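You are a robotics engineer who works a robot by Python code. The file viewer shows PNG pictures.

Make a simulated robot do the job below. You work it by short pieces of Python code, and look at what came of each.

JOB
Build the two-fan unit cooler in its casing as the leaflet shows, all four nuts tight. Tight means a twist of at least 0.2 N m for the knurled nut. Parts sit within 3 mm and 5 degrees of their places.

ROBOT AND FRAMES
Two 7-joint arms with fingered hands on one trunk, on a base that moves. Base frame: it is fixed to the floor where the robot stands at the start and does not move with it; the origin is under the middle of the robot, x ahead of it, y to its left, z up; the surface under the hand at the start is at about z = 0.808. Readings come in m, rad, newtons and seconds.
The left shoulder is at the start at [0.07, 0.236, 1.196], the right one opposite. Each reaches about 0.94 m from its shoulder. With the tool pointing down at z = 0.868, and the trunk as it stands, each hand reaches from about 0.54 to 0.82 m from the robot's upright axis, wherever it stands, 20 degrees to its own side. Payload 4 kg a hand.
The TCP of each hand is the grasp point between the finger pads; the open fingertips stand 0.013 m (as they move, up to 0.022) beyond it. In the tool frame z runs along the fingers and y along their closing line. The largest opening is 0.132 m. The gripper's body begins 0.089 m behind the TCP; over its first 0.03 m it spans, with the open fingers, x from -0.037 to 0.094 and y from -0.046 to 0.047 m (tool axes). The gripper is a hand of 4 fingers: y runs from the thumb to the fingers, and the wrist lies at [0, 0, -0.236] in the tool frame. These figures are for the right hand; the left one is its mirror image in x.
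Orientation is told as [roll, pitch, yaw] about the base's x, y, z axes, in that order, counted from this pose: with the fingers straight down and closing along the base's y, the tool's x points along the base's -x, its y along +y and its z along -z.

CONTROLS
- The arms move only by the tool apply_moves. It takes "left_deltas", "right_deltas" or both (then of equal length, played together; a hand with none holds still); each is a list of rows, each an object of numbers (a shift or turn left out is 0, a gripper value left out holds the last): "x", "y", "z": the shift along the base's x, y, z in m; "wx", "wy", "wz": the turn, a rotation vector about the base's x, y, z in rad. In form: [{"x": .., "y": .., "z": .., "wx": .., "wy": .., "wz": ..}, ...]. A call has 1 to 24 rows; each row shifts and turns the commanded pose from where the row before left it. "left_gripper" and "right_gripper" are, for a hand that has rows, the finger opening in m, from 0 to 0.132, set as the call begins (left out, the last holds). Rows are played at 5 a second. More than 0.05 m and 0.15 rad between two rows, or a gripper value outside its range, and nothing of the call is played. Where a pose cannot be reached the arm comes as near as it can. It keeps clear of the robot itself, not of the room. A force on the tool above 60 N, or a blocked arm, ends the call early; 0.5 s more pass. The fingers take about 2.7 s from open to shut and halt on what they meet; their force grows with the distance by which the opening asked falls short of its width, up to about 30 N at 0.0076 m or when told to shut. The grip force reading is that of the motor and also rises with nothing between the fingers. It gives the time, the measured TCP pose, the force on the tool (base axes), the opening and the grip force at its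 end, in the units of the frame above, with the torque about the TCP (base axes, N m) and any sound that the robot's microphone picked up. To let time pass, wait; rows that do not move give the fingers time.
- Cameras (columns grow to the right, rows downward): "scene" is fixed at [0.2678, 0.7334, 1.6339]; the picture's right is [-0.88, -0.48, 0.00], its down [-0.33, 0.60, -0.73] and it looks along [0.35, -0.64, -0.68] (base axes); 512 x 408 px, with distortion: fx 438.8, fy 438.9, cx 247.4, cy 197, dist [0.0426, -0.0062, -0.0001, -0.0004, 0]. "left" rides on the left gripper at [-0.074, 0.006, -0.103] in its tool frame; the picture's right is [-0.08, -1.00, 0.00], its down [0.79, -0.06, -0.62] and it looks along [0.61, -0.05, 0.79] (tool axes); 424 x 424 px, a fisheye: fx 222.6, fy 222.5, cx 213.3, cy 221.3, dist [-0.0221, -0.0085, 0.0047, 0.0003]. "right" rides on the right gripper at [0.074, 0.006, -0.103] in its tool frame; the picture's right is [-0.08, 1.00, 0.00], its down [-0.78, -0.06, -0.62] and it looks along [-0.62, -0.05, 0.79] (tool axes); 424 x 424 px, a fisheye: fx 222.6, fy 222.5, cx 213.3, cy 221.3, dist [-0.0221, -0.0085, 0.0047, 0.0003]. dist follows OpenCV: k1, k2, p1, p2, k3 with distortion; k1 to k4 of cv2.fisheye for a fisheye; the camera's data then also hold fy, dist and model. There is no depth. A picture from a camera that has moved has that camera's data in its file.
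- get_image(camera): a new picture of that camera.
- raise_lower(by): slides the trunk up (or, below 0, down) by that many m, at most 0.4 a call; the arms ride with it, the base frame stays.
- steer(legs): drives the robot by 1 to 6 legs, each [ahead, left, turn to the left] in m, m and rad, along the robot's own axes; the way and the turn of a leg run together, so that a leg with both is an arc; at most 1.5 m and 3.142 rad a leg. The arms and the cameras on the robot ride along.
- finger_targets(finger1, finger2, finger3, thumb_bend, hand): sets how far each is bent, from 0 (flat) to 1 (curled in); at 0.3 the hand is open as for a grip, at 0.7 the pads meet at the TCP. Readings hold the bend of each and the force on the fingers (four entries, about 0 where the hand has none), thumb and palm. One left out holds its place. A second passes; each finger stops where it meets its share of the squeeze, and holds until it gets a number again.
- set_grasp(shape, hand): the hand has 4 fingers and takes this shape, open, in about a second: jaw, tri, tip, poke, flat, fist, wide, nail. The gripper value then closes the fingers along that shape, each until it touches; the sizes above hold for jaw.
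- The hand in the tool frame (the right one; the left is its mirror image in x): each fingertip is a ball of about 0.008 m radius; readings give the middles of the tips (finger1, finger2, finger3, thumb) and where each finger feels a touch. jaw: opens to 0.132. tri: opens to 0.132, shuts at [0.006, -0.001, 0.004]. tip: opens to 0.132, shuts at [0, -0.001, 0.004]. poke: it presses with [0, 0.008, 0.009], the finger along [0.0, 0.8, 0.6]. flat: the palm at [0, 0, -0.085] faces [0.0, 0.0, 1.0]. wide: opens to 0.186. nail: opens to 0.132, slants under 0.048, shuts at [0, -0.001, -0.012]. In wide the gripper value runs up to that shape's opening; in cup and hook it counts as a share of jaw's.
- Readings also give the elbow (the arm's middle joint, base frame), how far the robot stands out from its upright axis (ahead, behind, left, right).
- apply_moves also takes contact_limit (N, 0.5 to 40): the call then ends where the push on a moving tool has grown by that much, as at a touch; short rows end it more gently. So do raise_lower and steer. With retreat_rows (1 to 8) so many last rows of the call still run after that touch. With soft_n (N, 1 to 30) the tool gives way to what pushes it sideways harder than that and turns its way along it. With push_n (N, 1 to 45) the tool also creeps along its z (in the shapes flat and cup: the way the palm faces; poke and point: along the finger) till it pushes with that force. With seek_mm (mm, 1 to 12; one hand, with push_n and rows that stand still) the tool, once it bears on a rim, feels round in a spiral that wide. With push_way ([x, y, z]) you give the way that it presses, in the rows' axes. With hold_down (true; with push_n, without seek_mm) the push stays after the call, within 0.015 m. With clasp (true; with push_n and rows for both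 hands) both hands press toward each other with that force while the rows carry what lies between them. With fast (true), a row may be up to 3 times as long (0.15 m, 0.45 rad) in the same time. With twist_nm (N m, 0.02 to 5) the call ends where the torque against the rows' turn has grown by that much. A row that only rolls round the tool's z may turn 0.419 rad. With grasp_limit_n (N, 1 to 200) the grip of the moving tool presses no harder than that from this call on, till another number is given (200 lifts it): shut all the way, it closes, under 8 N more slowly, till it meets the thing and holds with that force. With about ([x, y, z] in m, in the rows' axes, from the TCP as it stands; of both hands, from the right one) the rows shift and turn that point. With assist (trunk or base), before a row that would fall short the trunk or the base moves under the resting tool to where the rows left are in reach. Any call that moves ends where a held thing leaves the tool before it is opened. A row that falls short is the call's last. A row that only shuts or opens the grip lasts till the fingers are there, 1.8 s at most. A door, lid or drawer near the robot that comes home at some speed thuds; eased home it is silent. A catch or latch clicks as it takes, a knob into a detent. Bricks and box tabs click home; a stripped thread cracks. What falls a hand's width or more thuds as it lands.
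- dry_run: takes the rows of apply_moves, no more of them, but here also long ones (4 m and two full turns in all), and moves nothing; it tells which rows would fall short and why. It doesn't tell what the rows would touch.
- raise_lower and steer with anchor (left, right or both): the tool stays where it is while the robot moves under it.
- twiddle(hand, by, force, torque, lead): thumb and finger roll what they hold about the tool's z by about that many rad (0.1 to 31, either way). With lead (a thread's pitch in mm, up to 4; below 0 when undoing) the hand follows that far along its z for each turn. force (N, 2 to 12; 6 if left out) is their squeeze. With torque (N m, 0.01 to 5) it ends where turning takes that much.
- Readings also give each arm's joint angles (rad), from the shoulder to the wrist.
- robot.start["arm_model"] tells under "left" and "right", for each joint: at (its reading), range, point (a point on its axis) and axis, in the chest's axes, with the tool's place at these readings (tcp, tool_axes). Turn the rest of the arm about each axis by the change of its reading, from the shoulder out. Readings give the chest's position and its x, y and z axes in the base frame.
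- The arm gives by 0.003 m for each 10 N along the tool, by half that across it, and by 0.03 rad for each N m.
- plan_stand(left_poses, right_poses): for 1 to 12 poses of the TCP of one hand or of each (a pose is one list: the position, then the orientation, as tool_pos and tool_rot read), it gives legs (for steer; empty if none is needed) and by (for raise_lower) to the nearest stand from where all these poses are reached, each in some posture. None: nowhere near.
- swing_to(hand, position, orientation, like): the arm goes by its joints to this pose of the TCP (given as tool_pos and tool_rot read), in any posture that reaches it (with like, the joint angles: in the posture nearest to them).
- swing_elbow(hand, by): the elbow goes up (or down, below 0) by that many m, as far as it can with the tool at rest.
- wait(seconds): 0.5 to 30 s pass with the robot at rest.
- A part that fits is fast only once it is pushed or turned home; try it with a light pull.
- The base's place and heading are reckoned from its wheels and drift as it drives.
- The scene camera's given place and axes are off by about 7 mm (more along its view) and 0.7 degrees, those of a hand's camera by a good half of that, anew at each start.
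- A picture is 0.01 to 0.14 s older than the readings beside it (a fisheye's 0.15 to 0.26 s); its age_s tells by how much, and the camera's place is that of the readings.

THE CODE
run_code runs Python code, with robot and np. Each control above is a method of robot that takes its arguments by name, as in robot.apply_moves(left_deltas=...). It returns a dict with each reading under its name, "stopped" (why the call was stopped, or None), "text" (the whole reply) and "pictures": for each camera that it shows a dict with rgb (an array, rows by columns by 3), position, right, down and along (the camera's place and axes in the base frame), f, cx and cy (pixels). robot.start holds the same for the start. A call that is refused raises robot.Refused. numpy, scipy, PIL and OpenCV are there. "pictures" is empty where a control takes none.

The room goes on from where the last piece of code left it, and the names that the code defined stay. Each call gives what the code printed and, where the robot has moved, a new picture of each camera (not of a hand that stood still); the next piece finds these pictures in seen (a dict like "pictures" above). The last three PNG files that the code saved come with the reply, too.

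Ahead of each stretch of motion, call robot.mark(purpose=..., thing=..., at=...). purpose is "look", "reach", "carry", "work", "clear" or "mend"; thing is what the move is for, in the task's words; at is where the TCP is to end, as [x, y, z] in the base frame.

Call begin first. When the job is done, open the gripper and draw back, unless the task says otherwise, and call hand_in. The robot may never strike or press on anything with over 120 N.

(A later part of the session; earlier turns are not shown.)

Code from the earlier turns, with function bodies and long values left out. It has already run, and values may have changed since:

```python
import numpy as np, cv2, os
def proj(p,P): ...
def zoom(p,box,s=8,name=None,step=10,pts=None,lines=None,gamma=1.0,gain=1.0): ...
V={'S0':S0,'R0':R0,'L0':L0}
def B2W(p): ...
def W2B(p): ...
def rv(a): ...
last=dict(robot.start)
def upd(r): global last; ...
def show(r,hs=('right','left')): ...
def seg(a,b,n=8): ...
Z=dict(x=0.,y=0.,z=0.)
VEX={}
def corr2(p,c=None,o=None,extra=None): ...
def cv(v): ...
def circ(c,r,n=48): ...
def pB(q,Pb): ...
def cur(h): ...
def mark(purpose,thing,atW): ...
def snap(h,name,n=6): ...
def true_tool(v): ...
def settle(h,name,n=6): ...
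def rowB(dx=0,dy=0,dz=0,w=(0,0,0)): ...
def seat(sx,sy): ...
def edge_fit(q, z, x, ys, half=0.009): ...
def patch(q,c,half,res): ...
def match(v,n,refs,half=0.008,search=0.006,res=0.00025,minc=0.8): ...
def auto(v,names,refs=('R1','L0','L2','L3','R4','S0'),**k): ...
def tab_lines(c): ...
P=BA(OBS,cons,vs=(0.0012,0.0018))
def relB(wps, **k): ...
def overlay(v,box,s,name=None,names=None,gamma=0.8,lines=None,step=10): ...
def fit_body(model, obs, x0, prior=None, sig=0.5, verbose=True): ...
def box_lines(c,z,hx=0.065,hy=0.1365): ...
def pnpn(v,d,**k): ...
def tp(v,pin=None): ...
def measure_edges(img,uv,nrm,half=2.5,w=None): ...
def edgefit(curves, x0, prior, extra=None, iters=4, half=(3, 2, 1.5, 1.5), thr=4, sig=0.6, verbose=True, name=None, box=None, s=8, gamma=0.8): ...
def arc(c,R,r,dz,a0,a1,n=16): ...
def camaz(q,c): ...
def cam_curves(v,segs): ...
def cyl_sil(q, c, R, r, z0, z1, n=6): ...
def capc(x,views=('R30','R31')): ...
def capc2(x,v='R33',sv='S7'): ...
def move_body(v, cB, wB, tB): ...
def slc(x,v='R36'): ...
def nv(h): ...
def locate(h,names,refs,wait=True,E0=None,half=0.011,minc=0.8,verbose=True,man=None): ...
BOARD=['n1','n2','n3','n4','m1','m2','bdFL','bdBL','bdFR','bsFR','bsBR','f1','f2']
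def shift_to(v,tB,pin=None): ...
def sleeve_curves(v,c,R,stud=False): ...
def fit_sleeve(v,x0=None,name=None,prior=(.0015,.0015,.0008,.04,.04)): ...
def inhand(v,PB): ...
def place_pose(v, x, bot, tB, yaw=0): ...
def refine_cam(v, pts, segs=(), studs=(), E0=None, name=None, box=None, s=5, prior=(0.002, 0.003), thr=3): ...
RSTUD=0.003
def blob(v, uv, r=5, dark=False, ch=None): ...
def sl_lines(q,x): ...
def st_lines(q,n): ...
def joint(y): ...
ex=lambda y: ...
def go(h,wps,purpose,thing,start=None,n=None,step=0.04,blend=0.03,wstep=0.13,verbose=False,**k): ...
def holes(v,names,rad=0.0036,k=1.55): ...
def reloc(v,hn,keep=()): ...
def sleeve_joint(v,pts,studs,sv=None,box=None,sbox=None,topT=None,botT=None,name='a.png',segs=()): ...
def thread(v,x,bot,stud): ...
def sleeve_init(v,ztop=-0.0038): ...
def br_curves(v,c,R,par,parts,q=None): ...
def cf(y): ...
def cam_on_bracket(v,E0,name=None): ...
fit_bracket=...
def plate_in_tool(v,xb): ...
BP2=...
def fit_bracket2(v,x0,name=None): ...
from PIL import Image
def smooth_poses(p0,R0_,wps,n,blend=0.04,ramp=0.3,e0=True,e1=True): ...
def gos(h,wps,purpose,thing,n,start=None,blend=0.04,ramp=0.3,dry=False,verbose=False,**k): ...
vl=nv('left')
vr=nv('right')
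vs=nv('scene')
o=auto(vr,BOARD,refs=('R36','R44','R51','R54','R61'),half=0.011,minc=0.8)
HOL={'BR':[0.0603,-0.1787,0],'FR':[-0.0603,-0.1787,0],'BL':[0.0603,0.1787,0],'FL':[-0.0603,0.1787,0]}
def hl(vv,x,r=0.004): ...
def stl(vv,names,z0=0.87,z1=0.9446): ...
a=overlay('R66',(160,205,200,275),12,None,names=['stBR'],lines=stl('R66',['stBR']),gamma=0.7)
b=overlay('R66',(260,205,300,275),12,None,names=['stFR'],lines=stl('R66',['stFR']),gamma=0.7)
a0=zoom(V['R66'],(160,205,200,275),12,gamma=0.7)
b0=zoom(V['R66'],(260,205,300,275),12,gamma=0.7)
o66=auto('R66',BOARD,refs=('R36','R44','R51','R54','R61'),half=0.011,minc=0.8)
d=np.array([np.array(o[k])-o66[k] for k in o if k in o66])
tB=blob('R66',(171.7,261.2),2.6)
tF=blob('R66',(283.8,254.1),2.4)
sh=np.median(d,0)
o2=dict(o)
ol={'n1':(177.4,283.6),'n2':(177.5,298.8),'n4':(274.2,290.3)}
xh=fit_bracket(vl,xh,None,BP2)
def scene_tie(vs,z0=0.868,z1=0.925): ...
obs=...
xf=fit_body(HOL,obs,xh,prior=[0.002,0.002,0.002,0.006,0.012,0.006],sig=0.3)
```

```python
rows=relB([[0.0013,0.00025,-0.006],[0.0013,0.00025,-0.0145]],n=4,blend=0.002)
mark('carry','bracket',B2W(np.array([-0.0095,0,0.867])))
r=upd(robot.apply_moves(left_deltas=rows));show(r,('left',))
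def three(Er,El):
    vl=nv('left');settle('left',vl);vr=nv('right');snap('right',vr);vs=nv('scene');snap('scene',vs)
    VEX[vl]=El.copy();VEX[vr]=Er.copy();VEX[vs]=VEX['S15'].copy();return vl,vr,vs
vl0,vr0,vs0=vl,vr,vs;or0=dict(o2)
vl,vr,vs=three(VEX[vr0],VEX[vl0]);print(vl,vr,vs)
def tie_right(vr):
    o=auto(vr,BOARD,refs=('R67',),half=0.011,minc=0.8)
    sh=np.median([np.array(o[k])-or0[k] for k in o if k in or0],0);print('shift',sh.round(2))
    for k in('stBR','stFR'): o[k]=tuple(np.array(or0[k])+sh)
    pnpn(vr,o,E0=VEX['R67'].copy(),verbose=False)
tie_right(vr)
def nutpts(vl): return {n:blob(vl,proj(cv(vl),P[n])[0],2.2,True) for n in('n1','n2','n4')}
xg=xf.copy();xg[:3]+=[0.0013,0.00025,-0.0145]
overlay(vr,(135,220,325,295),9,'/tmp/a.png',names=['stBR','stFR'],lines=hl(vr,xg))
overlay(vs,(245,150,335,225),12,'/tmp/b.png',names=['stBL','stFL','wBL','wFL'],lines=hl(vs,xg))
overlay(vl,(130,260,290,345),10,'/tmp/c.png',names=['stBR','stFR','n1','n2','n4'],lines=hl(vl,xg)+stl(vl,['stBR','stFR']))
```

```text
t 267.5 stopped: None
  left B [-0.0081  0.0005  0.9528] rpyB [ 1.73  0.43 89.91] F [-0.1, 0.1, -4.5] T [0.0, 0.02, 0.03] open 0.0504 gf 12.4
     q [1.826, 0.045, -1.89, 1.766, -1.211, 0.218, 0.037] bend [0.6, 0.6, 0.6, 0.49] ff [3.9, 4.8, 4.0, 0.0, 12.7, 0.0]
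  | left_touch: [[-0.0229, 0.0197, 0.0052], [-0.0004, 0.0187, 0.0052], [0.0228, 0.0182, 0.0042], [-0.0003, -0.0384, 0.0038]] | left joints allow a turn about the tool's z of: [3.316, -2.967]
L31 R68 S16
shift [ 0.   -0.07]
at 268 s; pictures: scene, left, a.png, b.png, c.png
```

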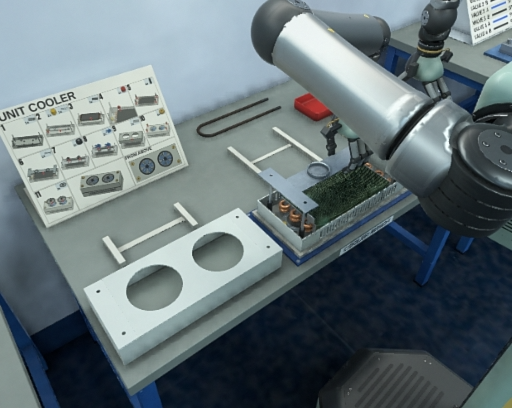

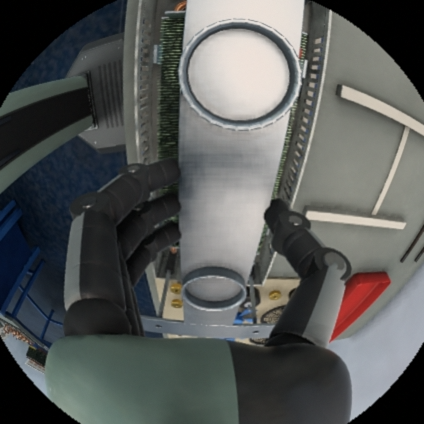

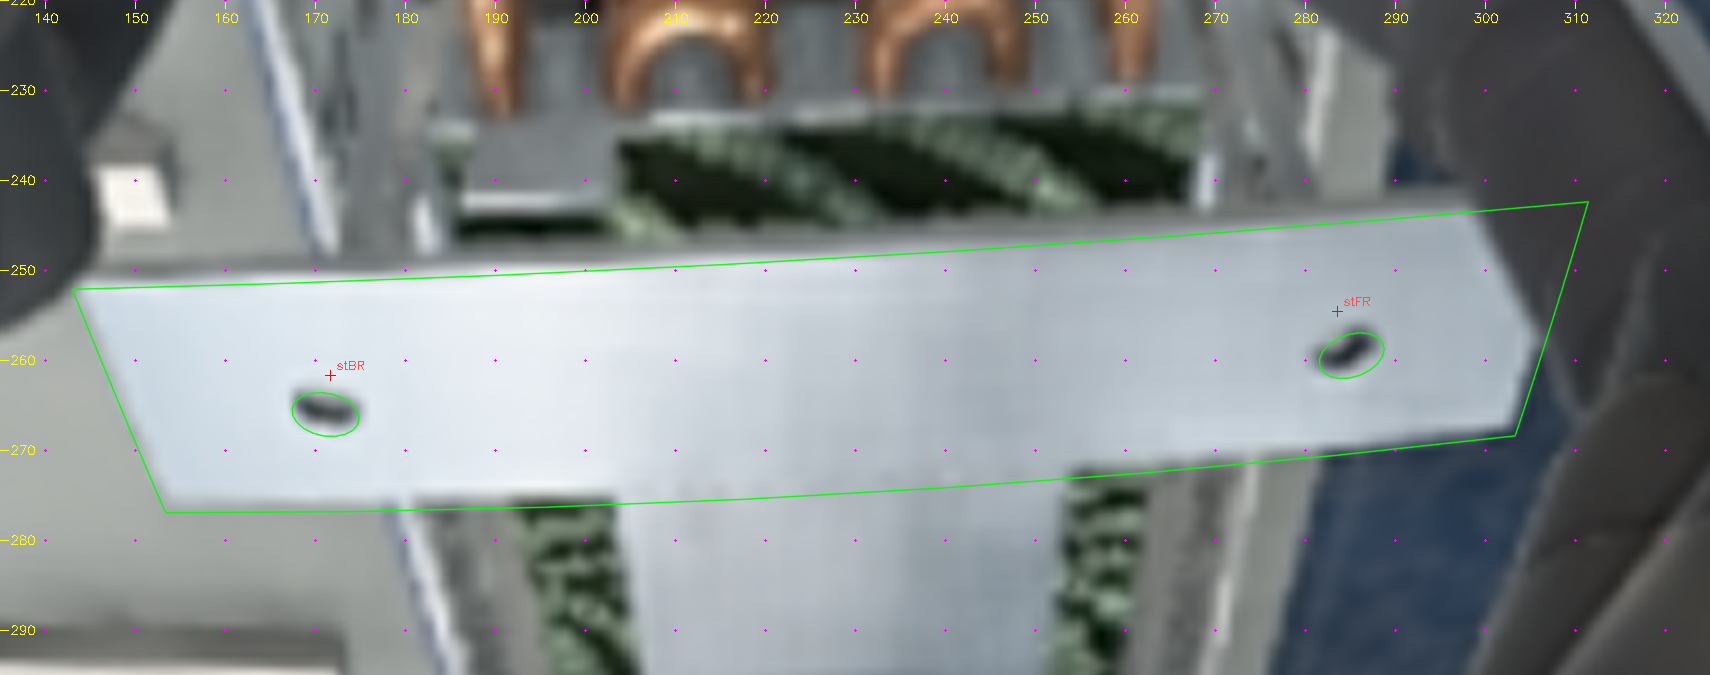

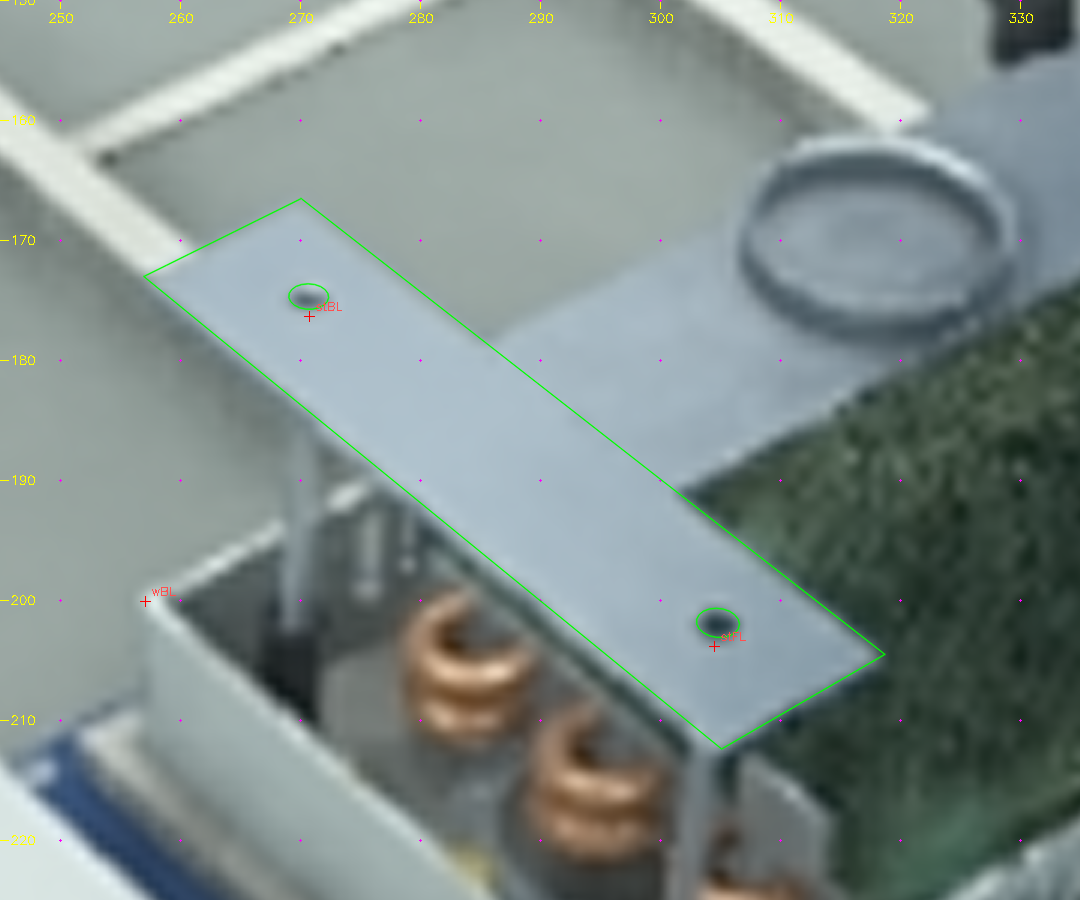

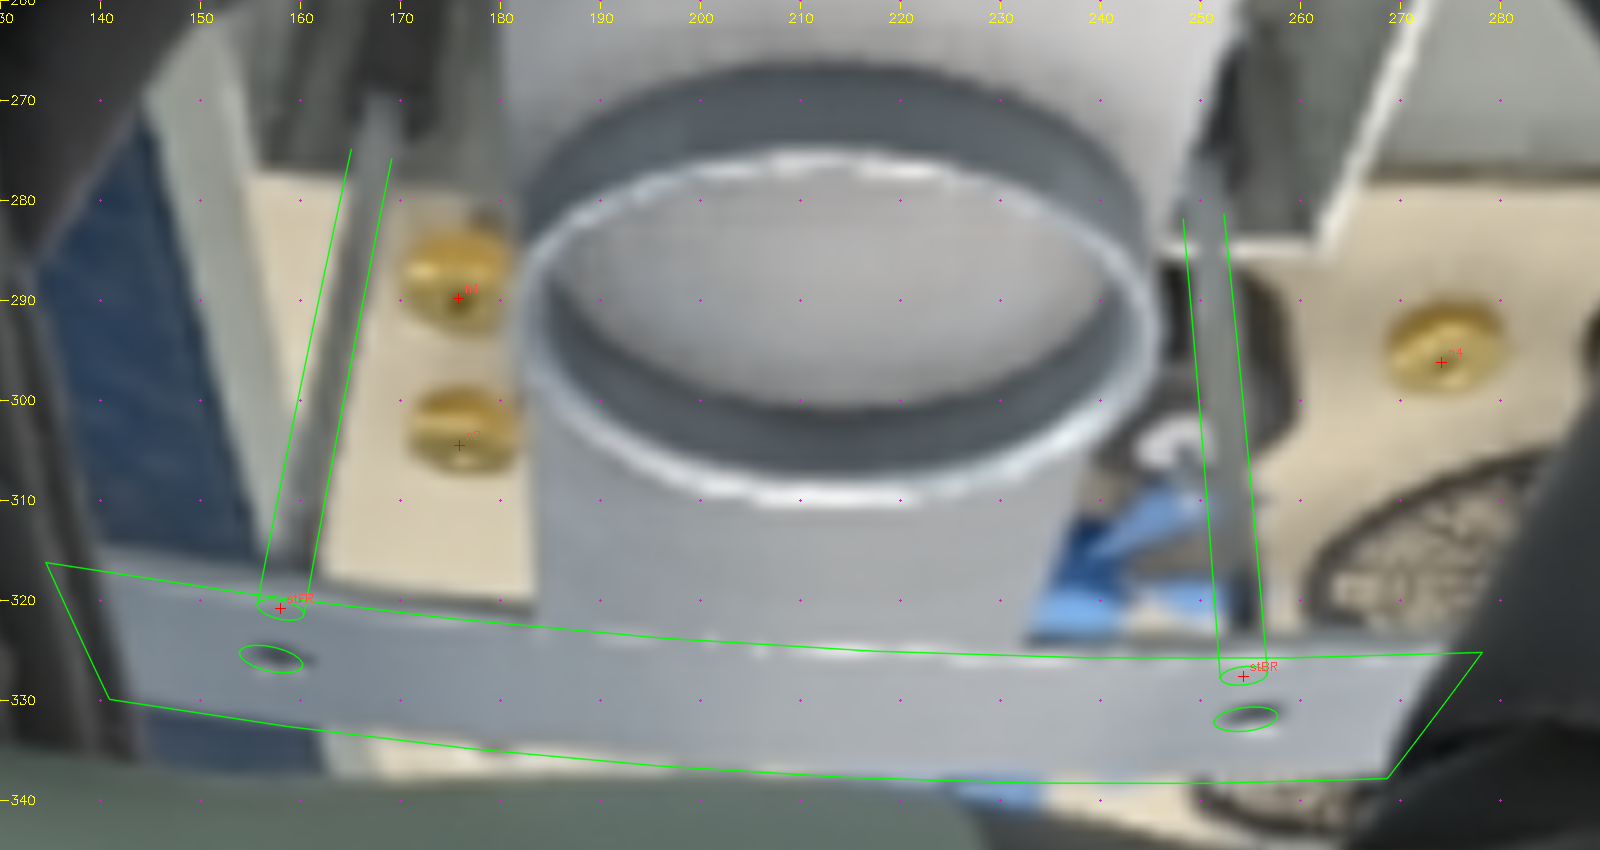

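```python
refine_cam(vl,nutpts(vl),segs=(),studs=[('stFR',0.875,0.925),('stBR',0.885,0.925)],E0=VEX['L30'])
def hole_fit(x0,views,prior=[0.002,0.002,0.002,0.005,0.008,0.005]):
    obs=[]
    for vv,k,r_ in views:
        u=pB(cv(vv),(x0[:3]+rv(x0[3:])@np.array(HOL[k]))[None])[0];obs.append((vv,k,blob(vv,u,r_,True)))
    print([(a,b,np.round(c,1).tolist()) for a,b,c in obs])
    x=fit_body(HOL,obs,x0,prior=prior,sig=0.3)
    for k,h in HOL.items(): print(k,(((x[:3]+rv(x[3:])@np.array(h))-W2B(P['st'+k]))*1000).round(1))
    return x
xf2=hole_fit(xg,[(vr,'BR',6),(vr,'FR',6),(vl,'FR',4.5),(vl,'BR',4.5),(vs,'BL',3),(vs,'FL',3.3)])
xh2=fit_bracket(vl,xf2,None,BP2)
# differential check with the plate's outline in the right and scene cameras
def outline(x,vr,vs):
    R=rv(x[3:]);T_=lambda a:np.asarray(a)@R.T+x[:3]
    return [(vr,pB(cv(vr),T_(seg([-0.07,-0.16,0],[-0.035,-0.16,0],8)))),(vr,pB(cv(vr),T_(seg([0.04,-0.16,0],[0.075,-0.16,0],8)))),(vr,pB(cv(vr),T_(seg([0.085,-0.195,0],[0.085,-0.165,0],8)))),
      (vr,pB(cv(vr),T_(seg([0.0279,-0.15,0],[0.0279,-0.115,0],8)))),(vr,pB(cv(vr),T_(seg([-0.0279,-0.15,0],[-0.0279,-0.115,0],8)))),
      (vs,pB(cv(vs),T_(seg([0.085,0.165,0],[0.085,0.195,0],6)))),(vs,pB(cv(vs),T_(seg([0.08,0.16,0],[0.035,0.16,0],8)))),(vs,pB(cv(vs),T_(seg([-0.08,0.16,0],[-0.035,0.16,0],8)))),(vs,pB(cv(vs),T_(seg([-0.0279,0.15,0],[-0.0279,0.11,0],8)))),(vs,pB(cv(vs),T_(seg([0.0279,0.15,0],[0.0279,0.11,0],8))))]
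for (a,b,x_) in[(vr0,vs0,xf),(vr,vs,xf2)]:
    out=[]
    for c in outline(x_,a,b):
        uv=c[1];d=np.gradient(uv,axis=0);d/=np.linalg.norm(d,axis=1)[:,None];o_,g_=measure_edges(np.asarray(V[c[0]]['rgb'],float),uv,np.stack([d[:,1],-d[:,0]],1),1.8);out.append(round(float(np.median(o_[g_>2])),2) if (g_>2).any() else None)
    print(out)
```

```text
x [-1.8  0.2  0.9  4.  -2.   4.3] sd [0.7 0.8 1.1 2.4 2.3 2.2]
 per curve (n,mean,rms) [(10, -0.2, 0.25), (10, 0.06, 0.39), (10, 0.1, 0.52), (9, -0.13, 0.31)]
 pts {'n1': [0.2, -0.2], 'n2': [0.2, 0.2], 'n4': [-0.0, 0.0]}
L31 pinch B [-0.009  -0.0003  0.9489] rpy [ 1.73  0.17 90.15]
[('R68', 'BR', [171.2, 265.5]), ('R68', 'FR', [284.7, 258.9]), ('L31', 'FR', [158.1, 325.5]), ('L31', 'BR', [255.3, 331.4]), ('S16', 'BL', [270.8, 175.0]), ('S16', 'FL', [304.8, 202.1])]
pos [-0.      0.0002  0.9499] deg [-0.13  0.38  0.07] sd mm [0.3 0.3 0.4] deg [0.12 0.18 0.1 ] 
 res [[-0.1, 0.0], [-0.0, -0.0], [-0.1, 0.0], [-0.1, -0.0], [-0.1, -0.0], [0.0, 0.0]]
BR [0.1 0.4 5.2]
FR [0.2 0.1 6.3]
BL [-0.   0.5  4.4]
FL [-0.2  0.   5.5]
x [ -0.1  -0.  950.2  -3.2   4.3   3.3] sd [ 0.1  0.1  0.1  1.4 13.5  0.8]
 per curve (n,mean,rms) [(10, -0.12, 0.15), (10, -0.29, 0.35), (10, 0.12, 0.24), (10, 0.02, 0.08), (20, -0.02, 0.15), (20, 0.05, 0.12), (20, -0.08, 0.14), (20, -0.02, 0.11)]
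bracket [-0.0001 -0.      0.9502] [-0.19  0.24  0.19] in tool [ 0.0004 -0.0096  0.003 ]
[-0.17, -0.55, 0.33, -0.3, 0.08, 0.01, -0.3, 0.08, -0.24, -0.11]
[-0.42, -0.74, 0.33, -0.42, -0.11, -0.17, -0.17, 0.01, -0.11, 0.01]
at 268 s; pictures: none, as the robot has not moved
```

```python
rows=relB([[0,-0.0002,-0.003],[0,-0.0002,-0.012]],n=6,blend=0.001)
r=upd(robot.apply_moves(left_deltas=rows,contact_limit=1.5));show(r,('left',))
vl0,vr0,vs0=vl,vr,vs
vl,vr,vs=three(VEX[vr0],VEX[vl0]);print(vl,vr,vs);show(last,('left',))
tie_right(vr)
xg=xf2.copy();xg[:3]+=[0,-0.0002,-0.012]
xh2=fit_bracket(vl,xg,None,BP2)
overlay(vr,(135,220,325,295),9,'/tmp/a.png',names=['stBR','stFR'],lines=hl(vr,xg))
overlay(vs,(245,150,335,225),12,'/tmp/b.png',names=['stBL','stFL','wBL','wFL'],lines=hl(vs,xg))
overlay(vl,(130,260,290,345),10,'/tmp/c.png',names=['stBR','stFR','n1','n2','n4'],lines=hl(vl,xg))
```

```text
t 269.6 stopped: None
  left B [-0.0081 -0.0007  0.9434] rpyB [ 1.83  0.3  89.96] F [-0.5, 0.3, -3.8] T [0.03, 0.03, -0.04] open 0.0504 gf 12.8
     q [1.806, 0.038, -1.904, 1.756, -1.201, 0.199, 0.033] bend [0.6, 0.6, 0.6, 0.49] ff [3.9, 4.8, 3.9, 0.0, 12.8, 0.0]
  | left_touch: [[-0.0223, 0.0193, 0.0045], [-0.0001, 0.0171, 0.0047], [0.023, 0.0175, 0.0053], [0.0004, -0.0381, 0.0045]] | left joints allow a turn about the tool's z of: [3.316, -2.967]
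L32 R69 S17
t 270.1 stopped: None
  left B [-0.0081 -0.0008  0.9435] rpyB [ 1.83  0.31 89.96] F [0.1, -0.2, -3.5] T [0.07, 0.0, -0.01] open 0.0504 gf 12.6
     q [1.805, 0.038, -1.904, 1.756, -1.201, 0.199, 0.033] bend [0.6, 0.6, 0.6, 0.49] ff [3.9, 4.7, 4.0, 0.0, 12.8, 0.0]
  | left_mean force: [0.08, -0.3, -4.07] | left_touch: [[-0.0228, 0.0191, 0.0053], [-0.0007, 0.0187, 0.0052], [0.0227, 0.0187, 0.0053], [0.0003, -0.038, 0.0039]] | right_mean force: [-0.26, 0.02, 0.17]
shift [ 0.02 -0.07]
x [ -0.   -1.3 940.7  -1.    0.4   4.3] sd [ 0.1  0.1  0.1  1.4 13.9  0.8]
 per curve (n,mean,rms) [(10, -0.05, 0.11), (10, -0.31, 0.37), (10, 0.14, 0.24), (9, -0.1, 0.47), (20, -0.03, 0.13), (20, 0.04, 0.11), (20, -0.09, 0.14), (20, -0.03, 0.11)]
bracket [-0.     -0.0013  0.9407] [-0.06  0.03  0.25] in tool [ 0.0004 -0.0096  0.003 ]
at 270 s; pictures: scene, left, a.png, b.png, c.png
```

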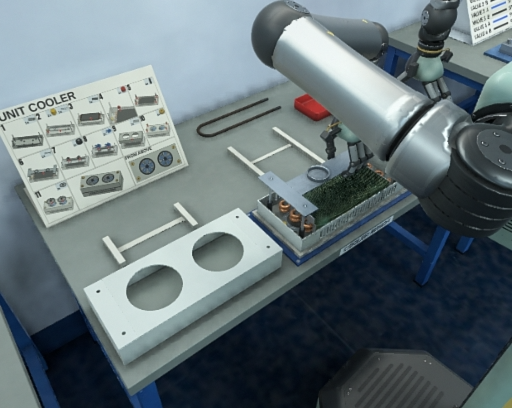

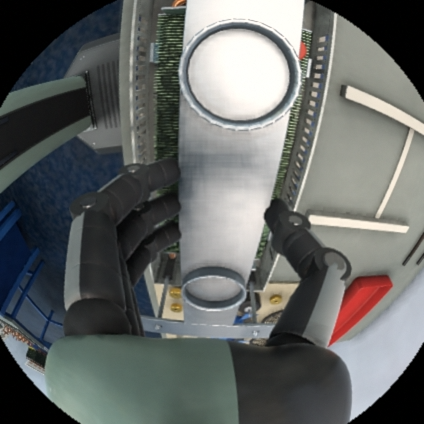

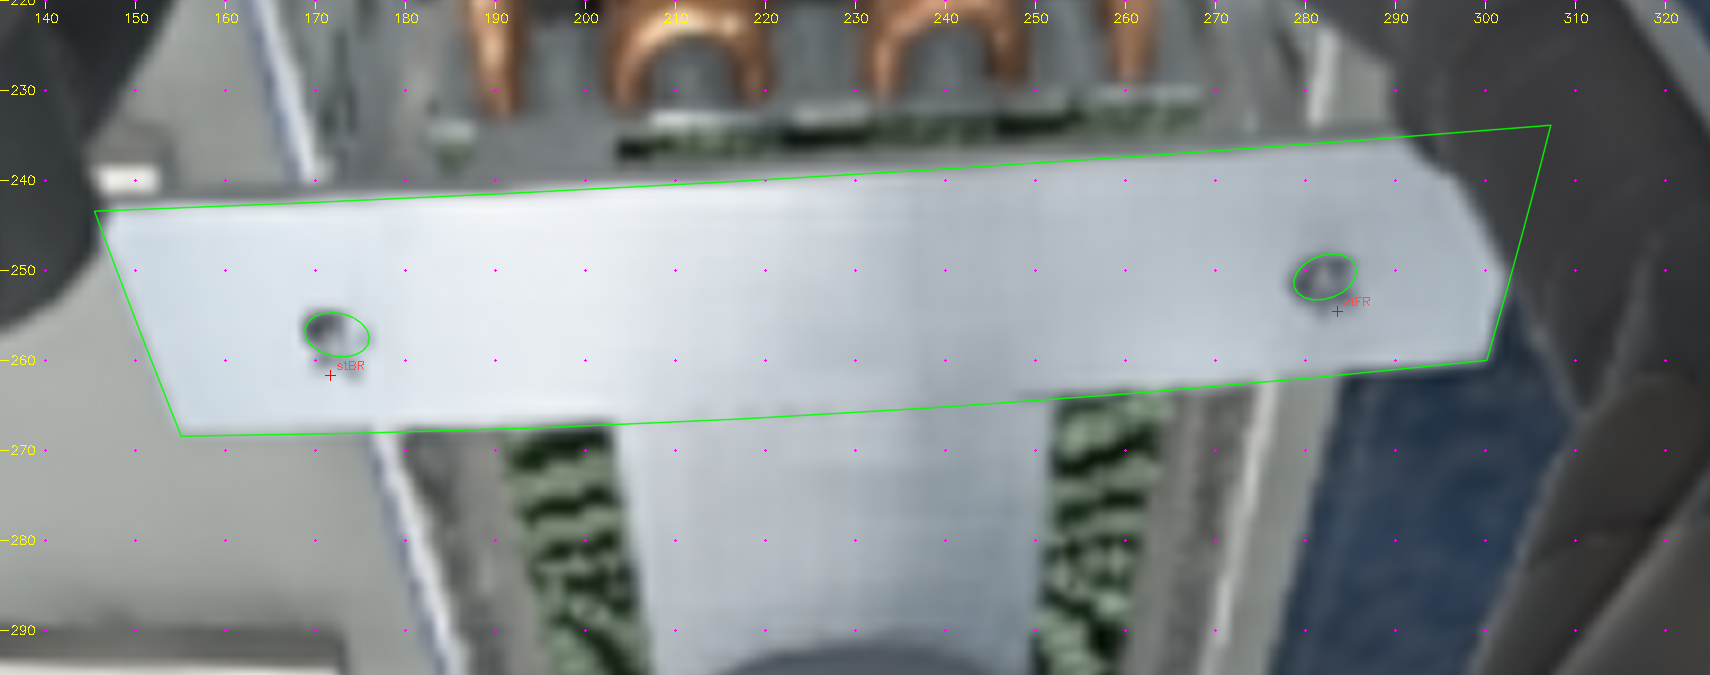

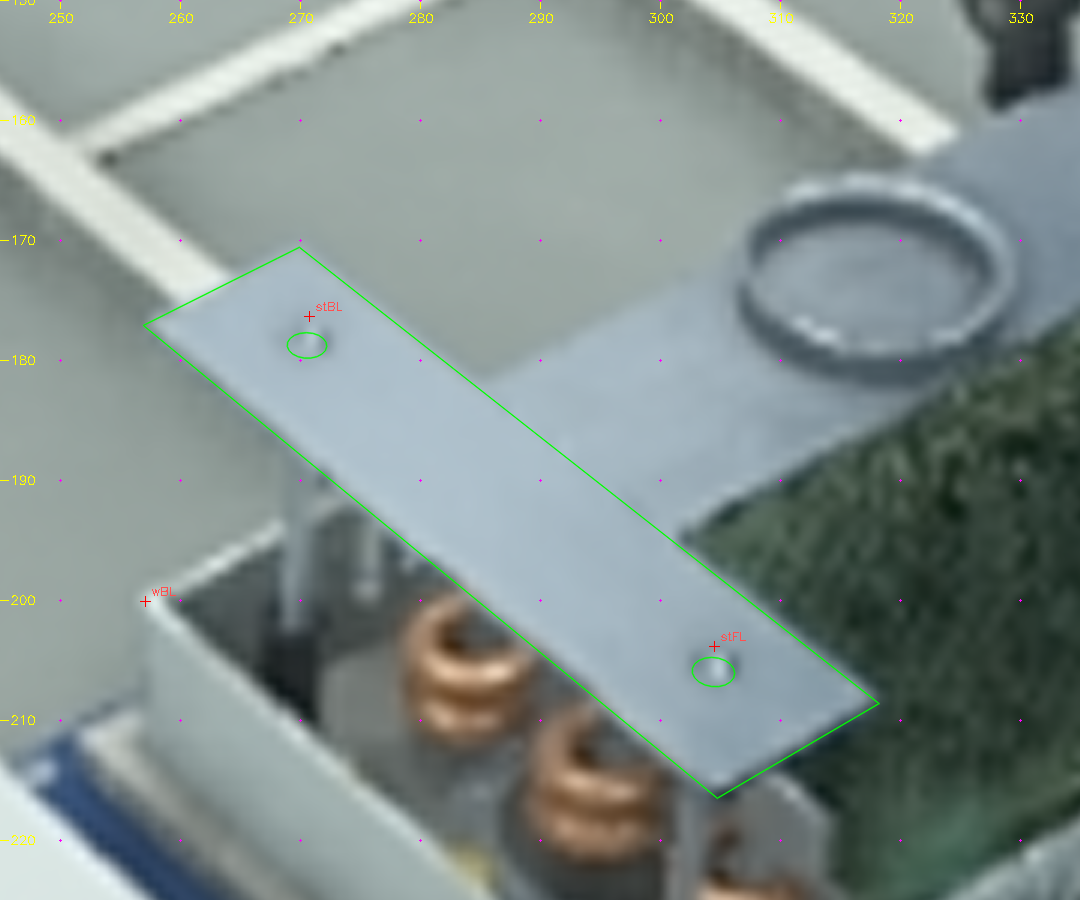

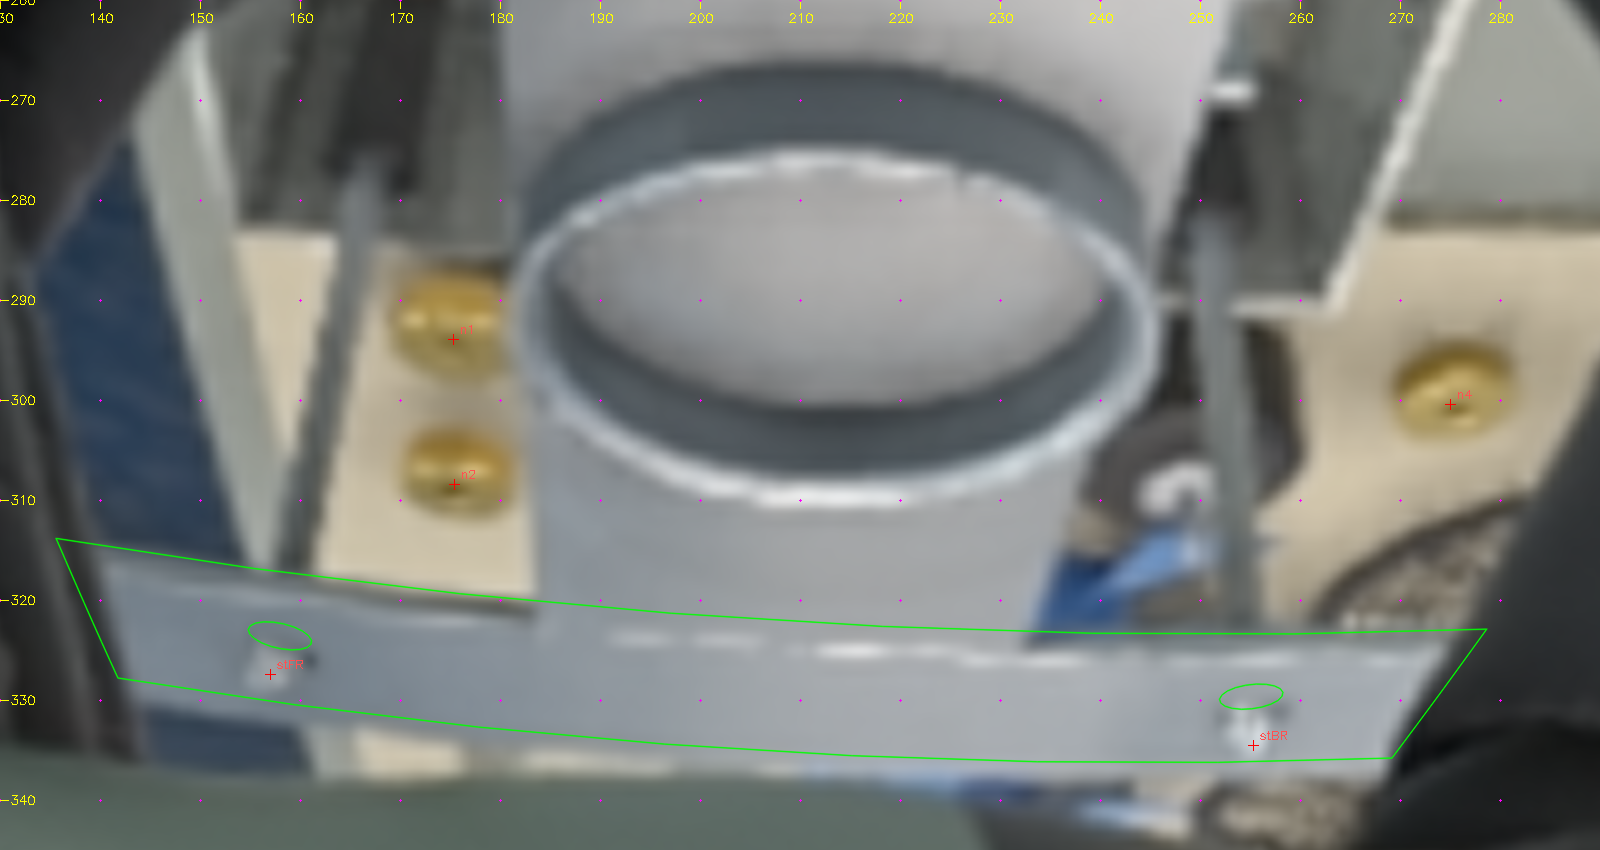

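```python
rows=relB([[0,0.0002,-0.079]],n=18,blend=0.001)
r=upd(robot.apply_moves(left_deltas=rows,contact_limit=2.5));show(r,('left',))
vl0,vr0,vs0=vl,vr,vs
vl,vr,vs=three(VEX[vr0],VEX[vl0]);print(vl,vr,vs);show(last,('left',))
tie_right(vr)
xg=xh2.copy();xg[:3]+=W2B(true_tool(vl)[0])-W2B(true_tool(vl0)[0])
xh3=fit_bracket(vl,xg,None,BP2)
overlay(vr,(135,170,325,295),7,'/tmp/a.png',names=['stBR','stFR'],lines=hl(vr,xh3))
overlay(vs,(235,160,375,260),9,'/tmp/b.png',names=['stBL','stFL','wBL','wFL'],lines=hl(vs,xh3))
```

```text
t 274.1 stopped: stopped in row 18 (left hand): the force on the tool changed by as much as was asked; the commanded pose now lies on the row's line, as far along as the tool got
  left B [-0.0062 -0.0006  0.8694] rpyB [ 1.67  0.32 89.99] F [-0.8, 1.4, -4.1] T [0.0, 0.01, 0.01] open 0.0504 gf 13.4
     q [1.674, 0.005, -1.997, 1.679, -1.129, 0.086, -0.014] bend [0.6, 0.6, 0.6, 0.5] ff [4.4, 5.0, 4.4, 0.0, 12.8, 0.1]
  | left_touch: [[-0.0225, 0.0189, 0.0051], [-0.0003, 0.019, 0.0052], [0.0228, 0.0184, 0.0055], [0.0001, -0.0366, 0.0048]] | left joints allow a turn about the tool's z of: [3.316, -3.142] | stopped in row 18 (left hand): the force on the tool changed by as much as was asked; the commanded pose now lies on the row's line, as far along as the tool got
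L33 R70 S18
t 274.7 stopped: None
  left B [-0.0062 -0.0007  0.8695] rpyB [ 1.68  0.34 90.  ] F [-0.4, 1.4, -4.3] T [0.03, 0.02, -0.03] open 0.0504 gf 13.3
     q [1.674, 0.005, -1.997, 1.679, -1.129, 0.086, -0.014] bend [0.6, 0.6, 0.6, 0.5] ff [4.3, 5.0, 4.4, 0.0, 12.7, 0.0]
  | left_mean force: [-0.61, 0.64, -3.92] | left_touch: [[-0.0232, 0.0188, 0.0046], [0.0002, 0.0184, 0.005], [0.0232, 0.0196, 0.0057], [-0.0001, -0.0369, 0.0044]] | right_mean force: [-0.11, -0.15, -0.12]
shift [-0.   -0.08]
x [  1.7  -1.1 866.8   0.1 -10.9   5.2] sd [ 0.1  0.1  0.1  1.4 14.2  0.8]
 per curve (n,mean,rms) [(10, 0.02, 0.12), (10, -0.38, 0.38), (10, 0.13, 0.16), (10, -0.01, 0.06), (20, -0.05, 0.14), (20, 0.02, 0.1), (20, -0.12, 0.16), (20, -0.05, 0.13)]
bracket [ 0.0017 -0.0011  0.8668] [ 0.01 -0.62  0.3 ] in tool [ 0.0004 -0.0094  0.003 ]
at 275 s; pictures: scene, left, a.png, b.png
```

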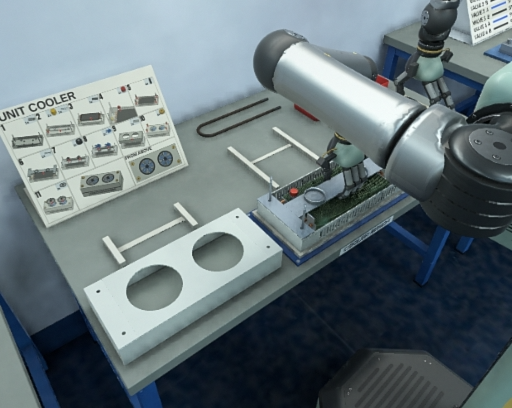

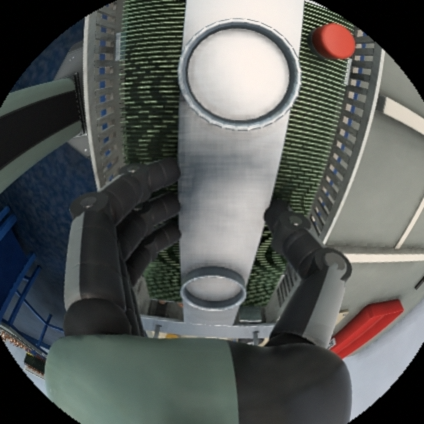

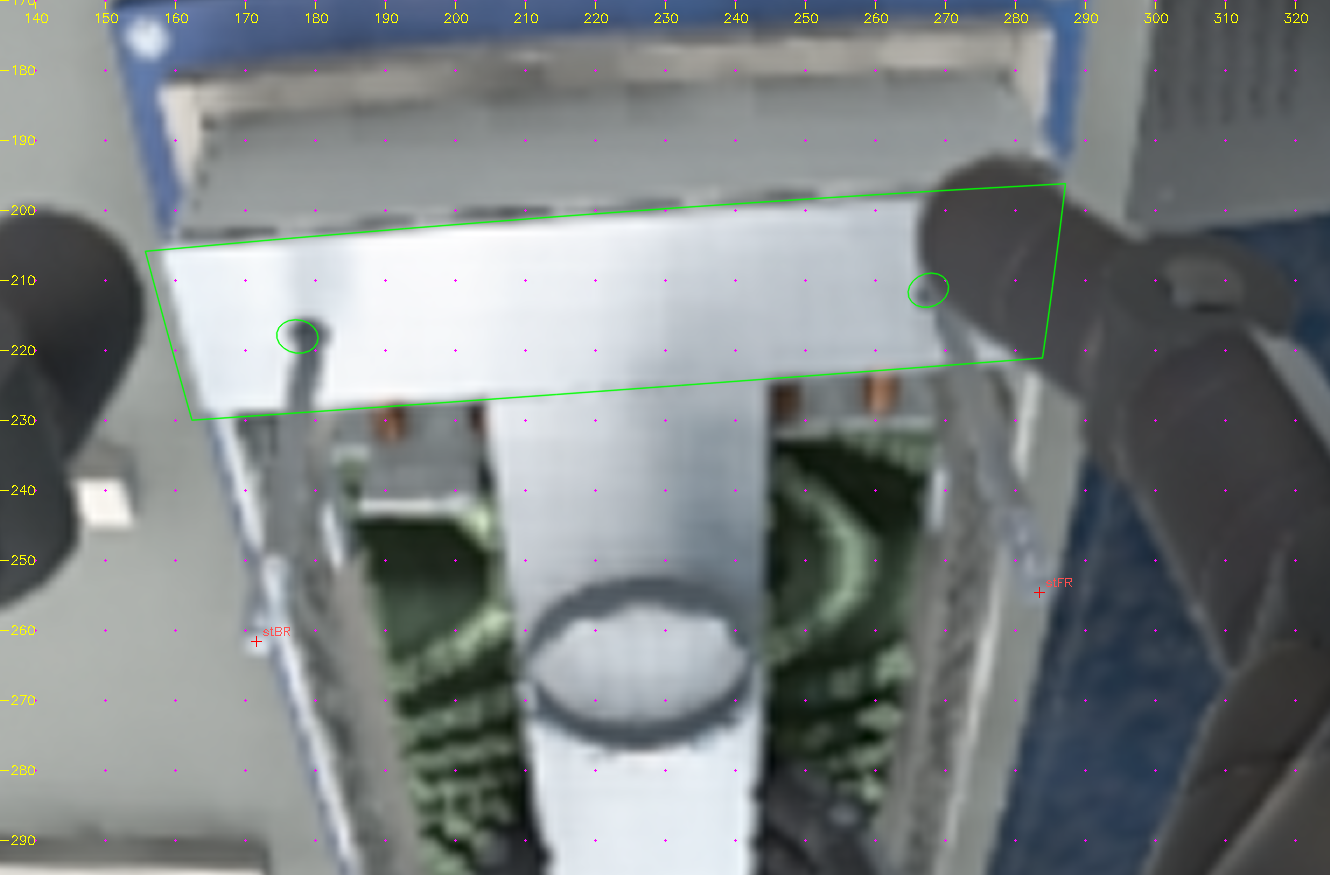

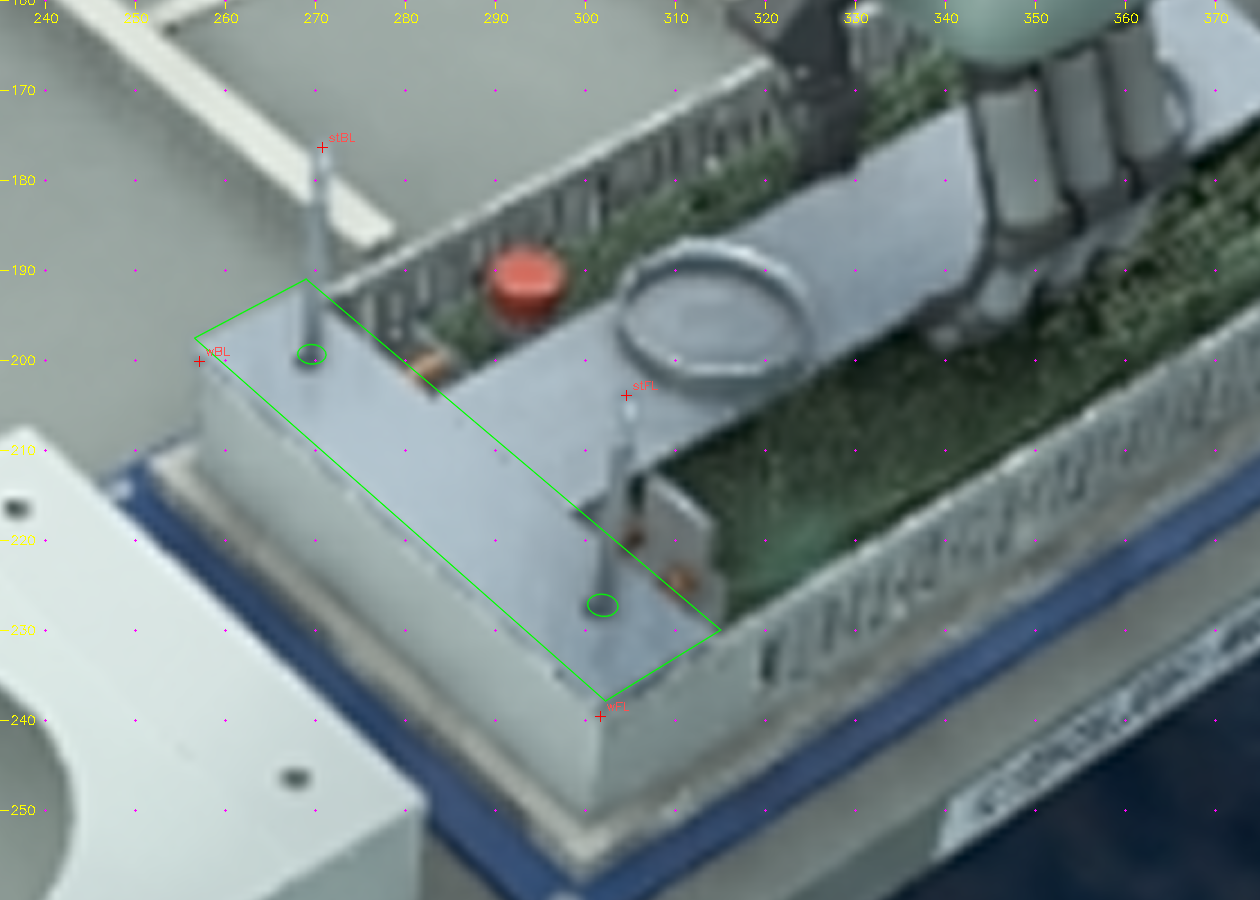

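```python
r=upd(robot.apply_moves(left_deltas=[rowB(dx=-0.0005,dz=-0.001),rowB(dz=-0.001),Z,Z]));show(r,('left',))
mark('clear','bracket',B2W(np.array([0.005,0.456,0.98])))
r=upd(robot.apply_moves(left_deltas=[Z]*3,left_gripper=0.072));show(r,('left',))
def motor_lines(vv,c,rm=0.024,z0=0.808,z1=0.835):
    q=cv(vv);c=np.array([c[0],c[1],0.]);return [pB(q,circ([c[0],c[1],z1],rm)),pB(q,circ([c[0],c[1],z0],rm))]+[pB(q,l) for l in cyl_sil(q,c,np.eye(3),rm,z0,z1)]
ims=[]
for vv in['R70','R36','R44','R51','R61']:
    for m in('m1','m2'):
        u=proj(cv(vv),P[m])[0];d=np.linalg.norm(P[m]-cv(vv)['position']);print(vv,m,u.round(0),round(d,3))
```

```text
t 275.5 stopped: None
  left B [-0.0094 -0.0002  0.8676] rpyB [ 1.72  0.48 89.96] F [0.1, -0.6, 0.6] T [0.02, -0.04, -0.01] open 0.0507 gf 13.0
     q [1.672, 0.007, -1.997, 1.681, -1.129, 0.082, -0.012] bend [0.6, 0.6, 0.6, 0.5] ff [3.9, 4.6, 3.9, 0.0, 13.6, 0.0]
  | left_mean force: [1.31, -0.01, 0.09] | left_touch: [[-0.023, 0.0193, 0.005], [-0.0004, 0.0179, 0.0045], [0.0228, 0.0179, 0.0052], [0.0001, -0.0381, 0.004]] | right_mean force: [0.35, 0.1, 0.39] | left joints allow a turn about the tool's z of: [3.316, -3.142]
t 278.4 stopped: None
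  left B [-0.009   0.0011  0.8691] rpyB [ 1.73  0.36 89.98] F [0.0, 0.5, -0.3] T [0.0, 0.0, 0.02] open 0.0737 gf 0.0
     q [1.674, 0.007, -1.997, 1.682, -1.129, 0.082, -0.012] bend [0.48, 0.48, 0.48, 0.47] ff [0.0, 0.0, 0.0, 0.1, 0.0, 0.0]
  | left_mean force: [0.05, 0.05, -0.31] | right_mean force: [-0.13, 0.06, 0.18] | left joints allow a turn about the tool's z of: [3.316, -3.142]
R70 m1 [150. 127.] 0.282
R70 m2 [ 77. 145.] 0.332
R36 m1 [102. 181.] 0.194
R36 m2 [ 25. 198.] 0.271
R44 m1 [124. 235.] 0.222
R44 m2 [ 48. 240.] 0.29
R51 m1 [142. 275.] 0.26
R51 m2 [ 70. 273.] 0.321
R61 m1 [88. 71.] 0.313
R61 m2 [ 30. 101.] 0.379
at 278 s; pictures: scene, left
```

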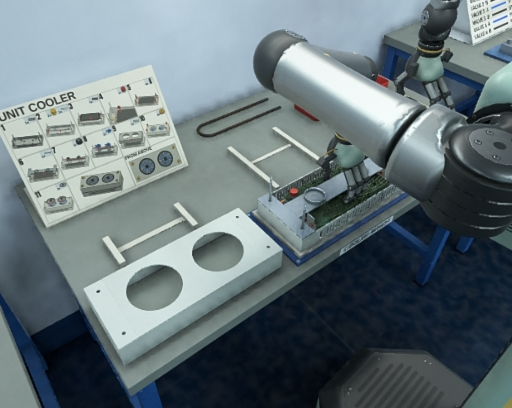

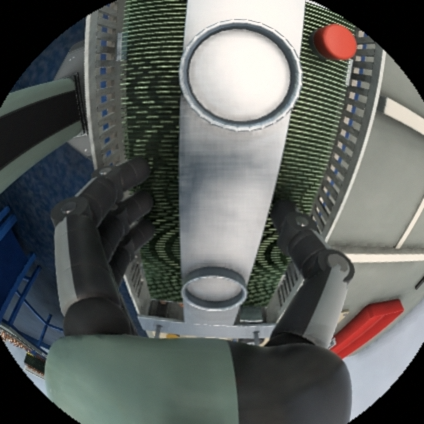

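```python
ims=[]
for vv,m in[('R36','m1'),('R44','m1'),('R44','m2'),('R70','m1')]:
    u=proj(cv(vv),P[m])[0];b=(u[0]-32,u[1]-36,u[0]+40,u[1]+36)
    ims.append(np.vstack([zoom(V[vv],b,6.5,gamma=0.55,lines=motor_lines(vv,W2B(P[m]))),zoom(V[vv],b,6.5,gamma=0.55,step=0)]))
h=min(i.shape[0] for i in ims);Image.fromarray(np.hstack([i[:h] for i in ims])).save('/tmp/a.png')
zoom(V['S18'],(20,135,125,195),14,'/tmp/b.png',step=0)
print([ (k,W2B(cv(k)['position']).round(2).tolist()) for k in V if k[0]=='L'][:20])
```

```text
[('L0', [0.04, 0.11, 1.23]), ('L1', [0.04, 0.11, 1.23]), ('L2', [0.18, 0.05, 1.22]), ('L3', [0.13, 0.4, 1.11]), ('L4', [0.1, 0.35, 1.2]), ('L5', [0.1, 0.13, 1.01]), ('L6', [0.1, 0.13, 0.98]), ('L7', [0.09, 0.13, 0.98]), ('L8', [0.09, 0.13, 1.0]), ('L9', [-0.1, 0.13, 1.02]), ('L10', [-0.1, 0.13, 0.99]), ('L11', [-0.1, 0.13, 0.99]), ('L12', [-0.1, 0.13, 0.99]), ('L13', [0.11, 0.43, 1.09]), ('L14', [0.11, 0.43, 1.08]), ('L15', [0.11, 0.43, 1.08]), ('L16', [0.19, 0.53, 0.96]), ('L17', [0.19, 0.53, 0.93]), ('L18', [0.19, 0.53, 0.93]), ('L19', [0.19, 0.53, 0.94])]
at 278 s; pictures: a.png, b.png
```

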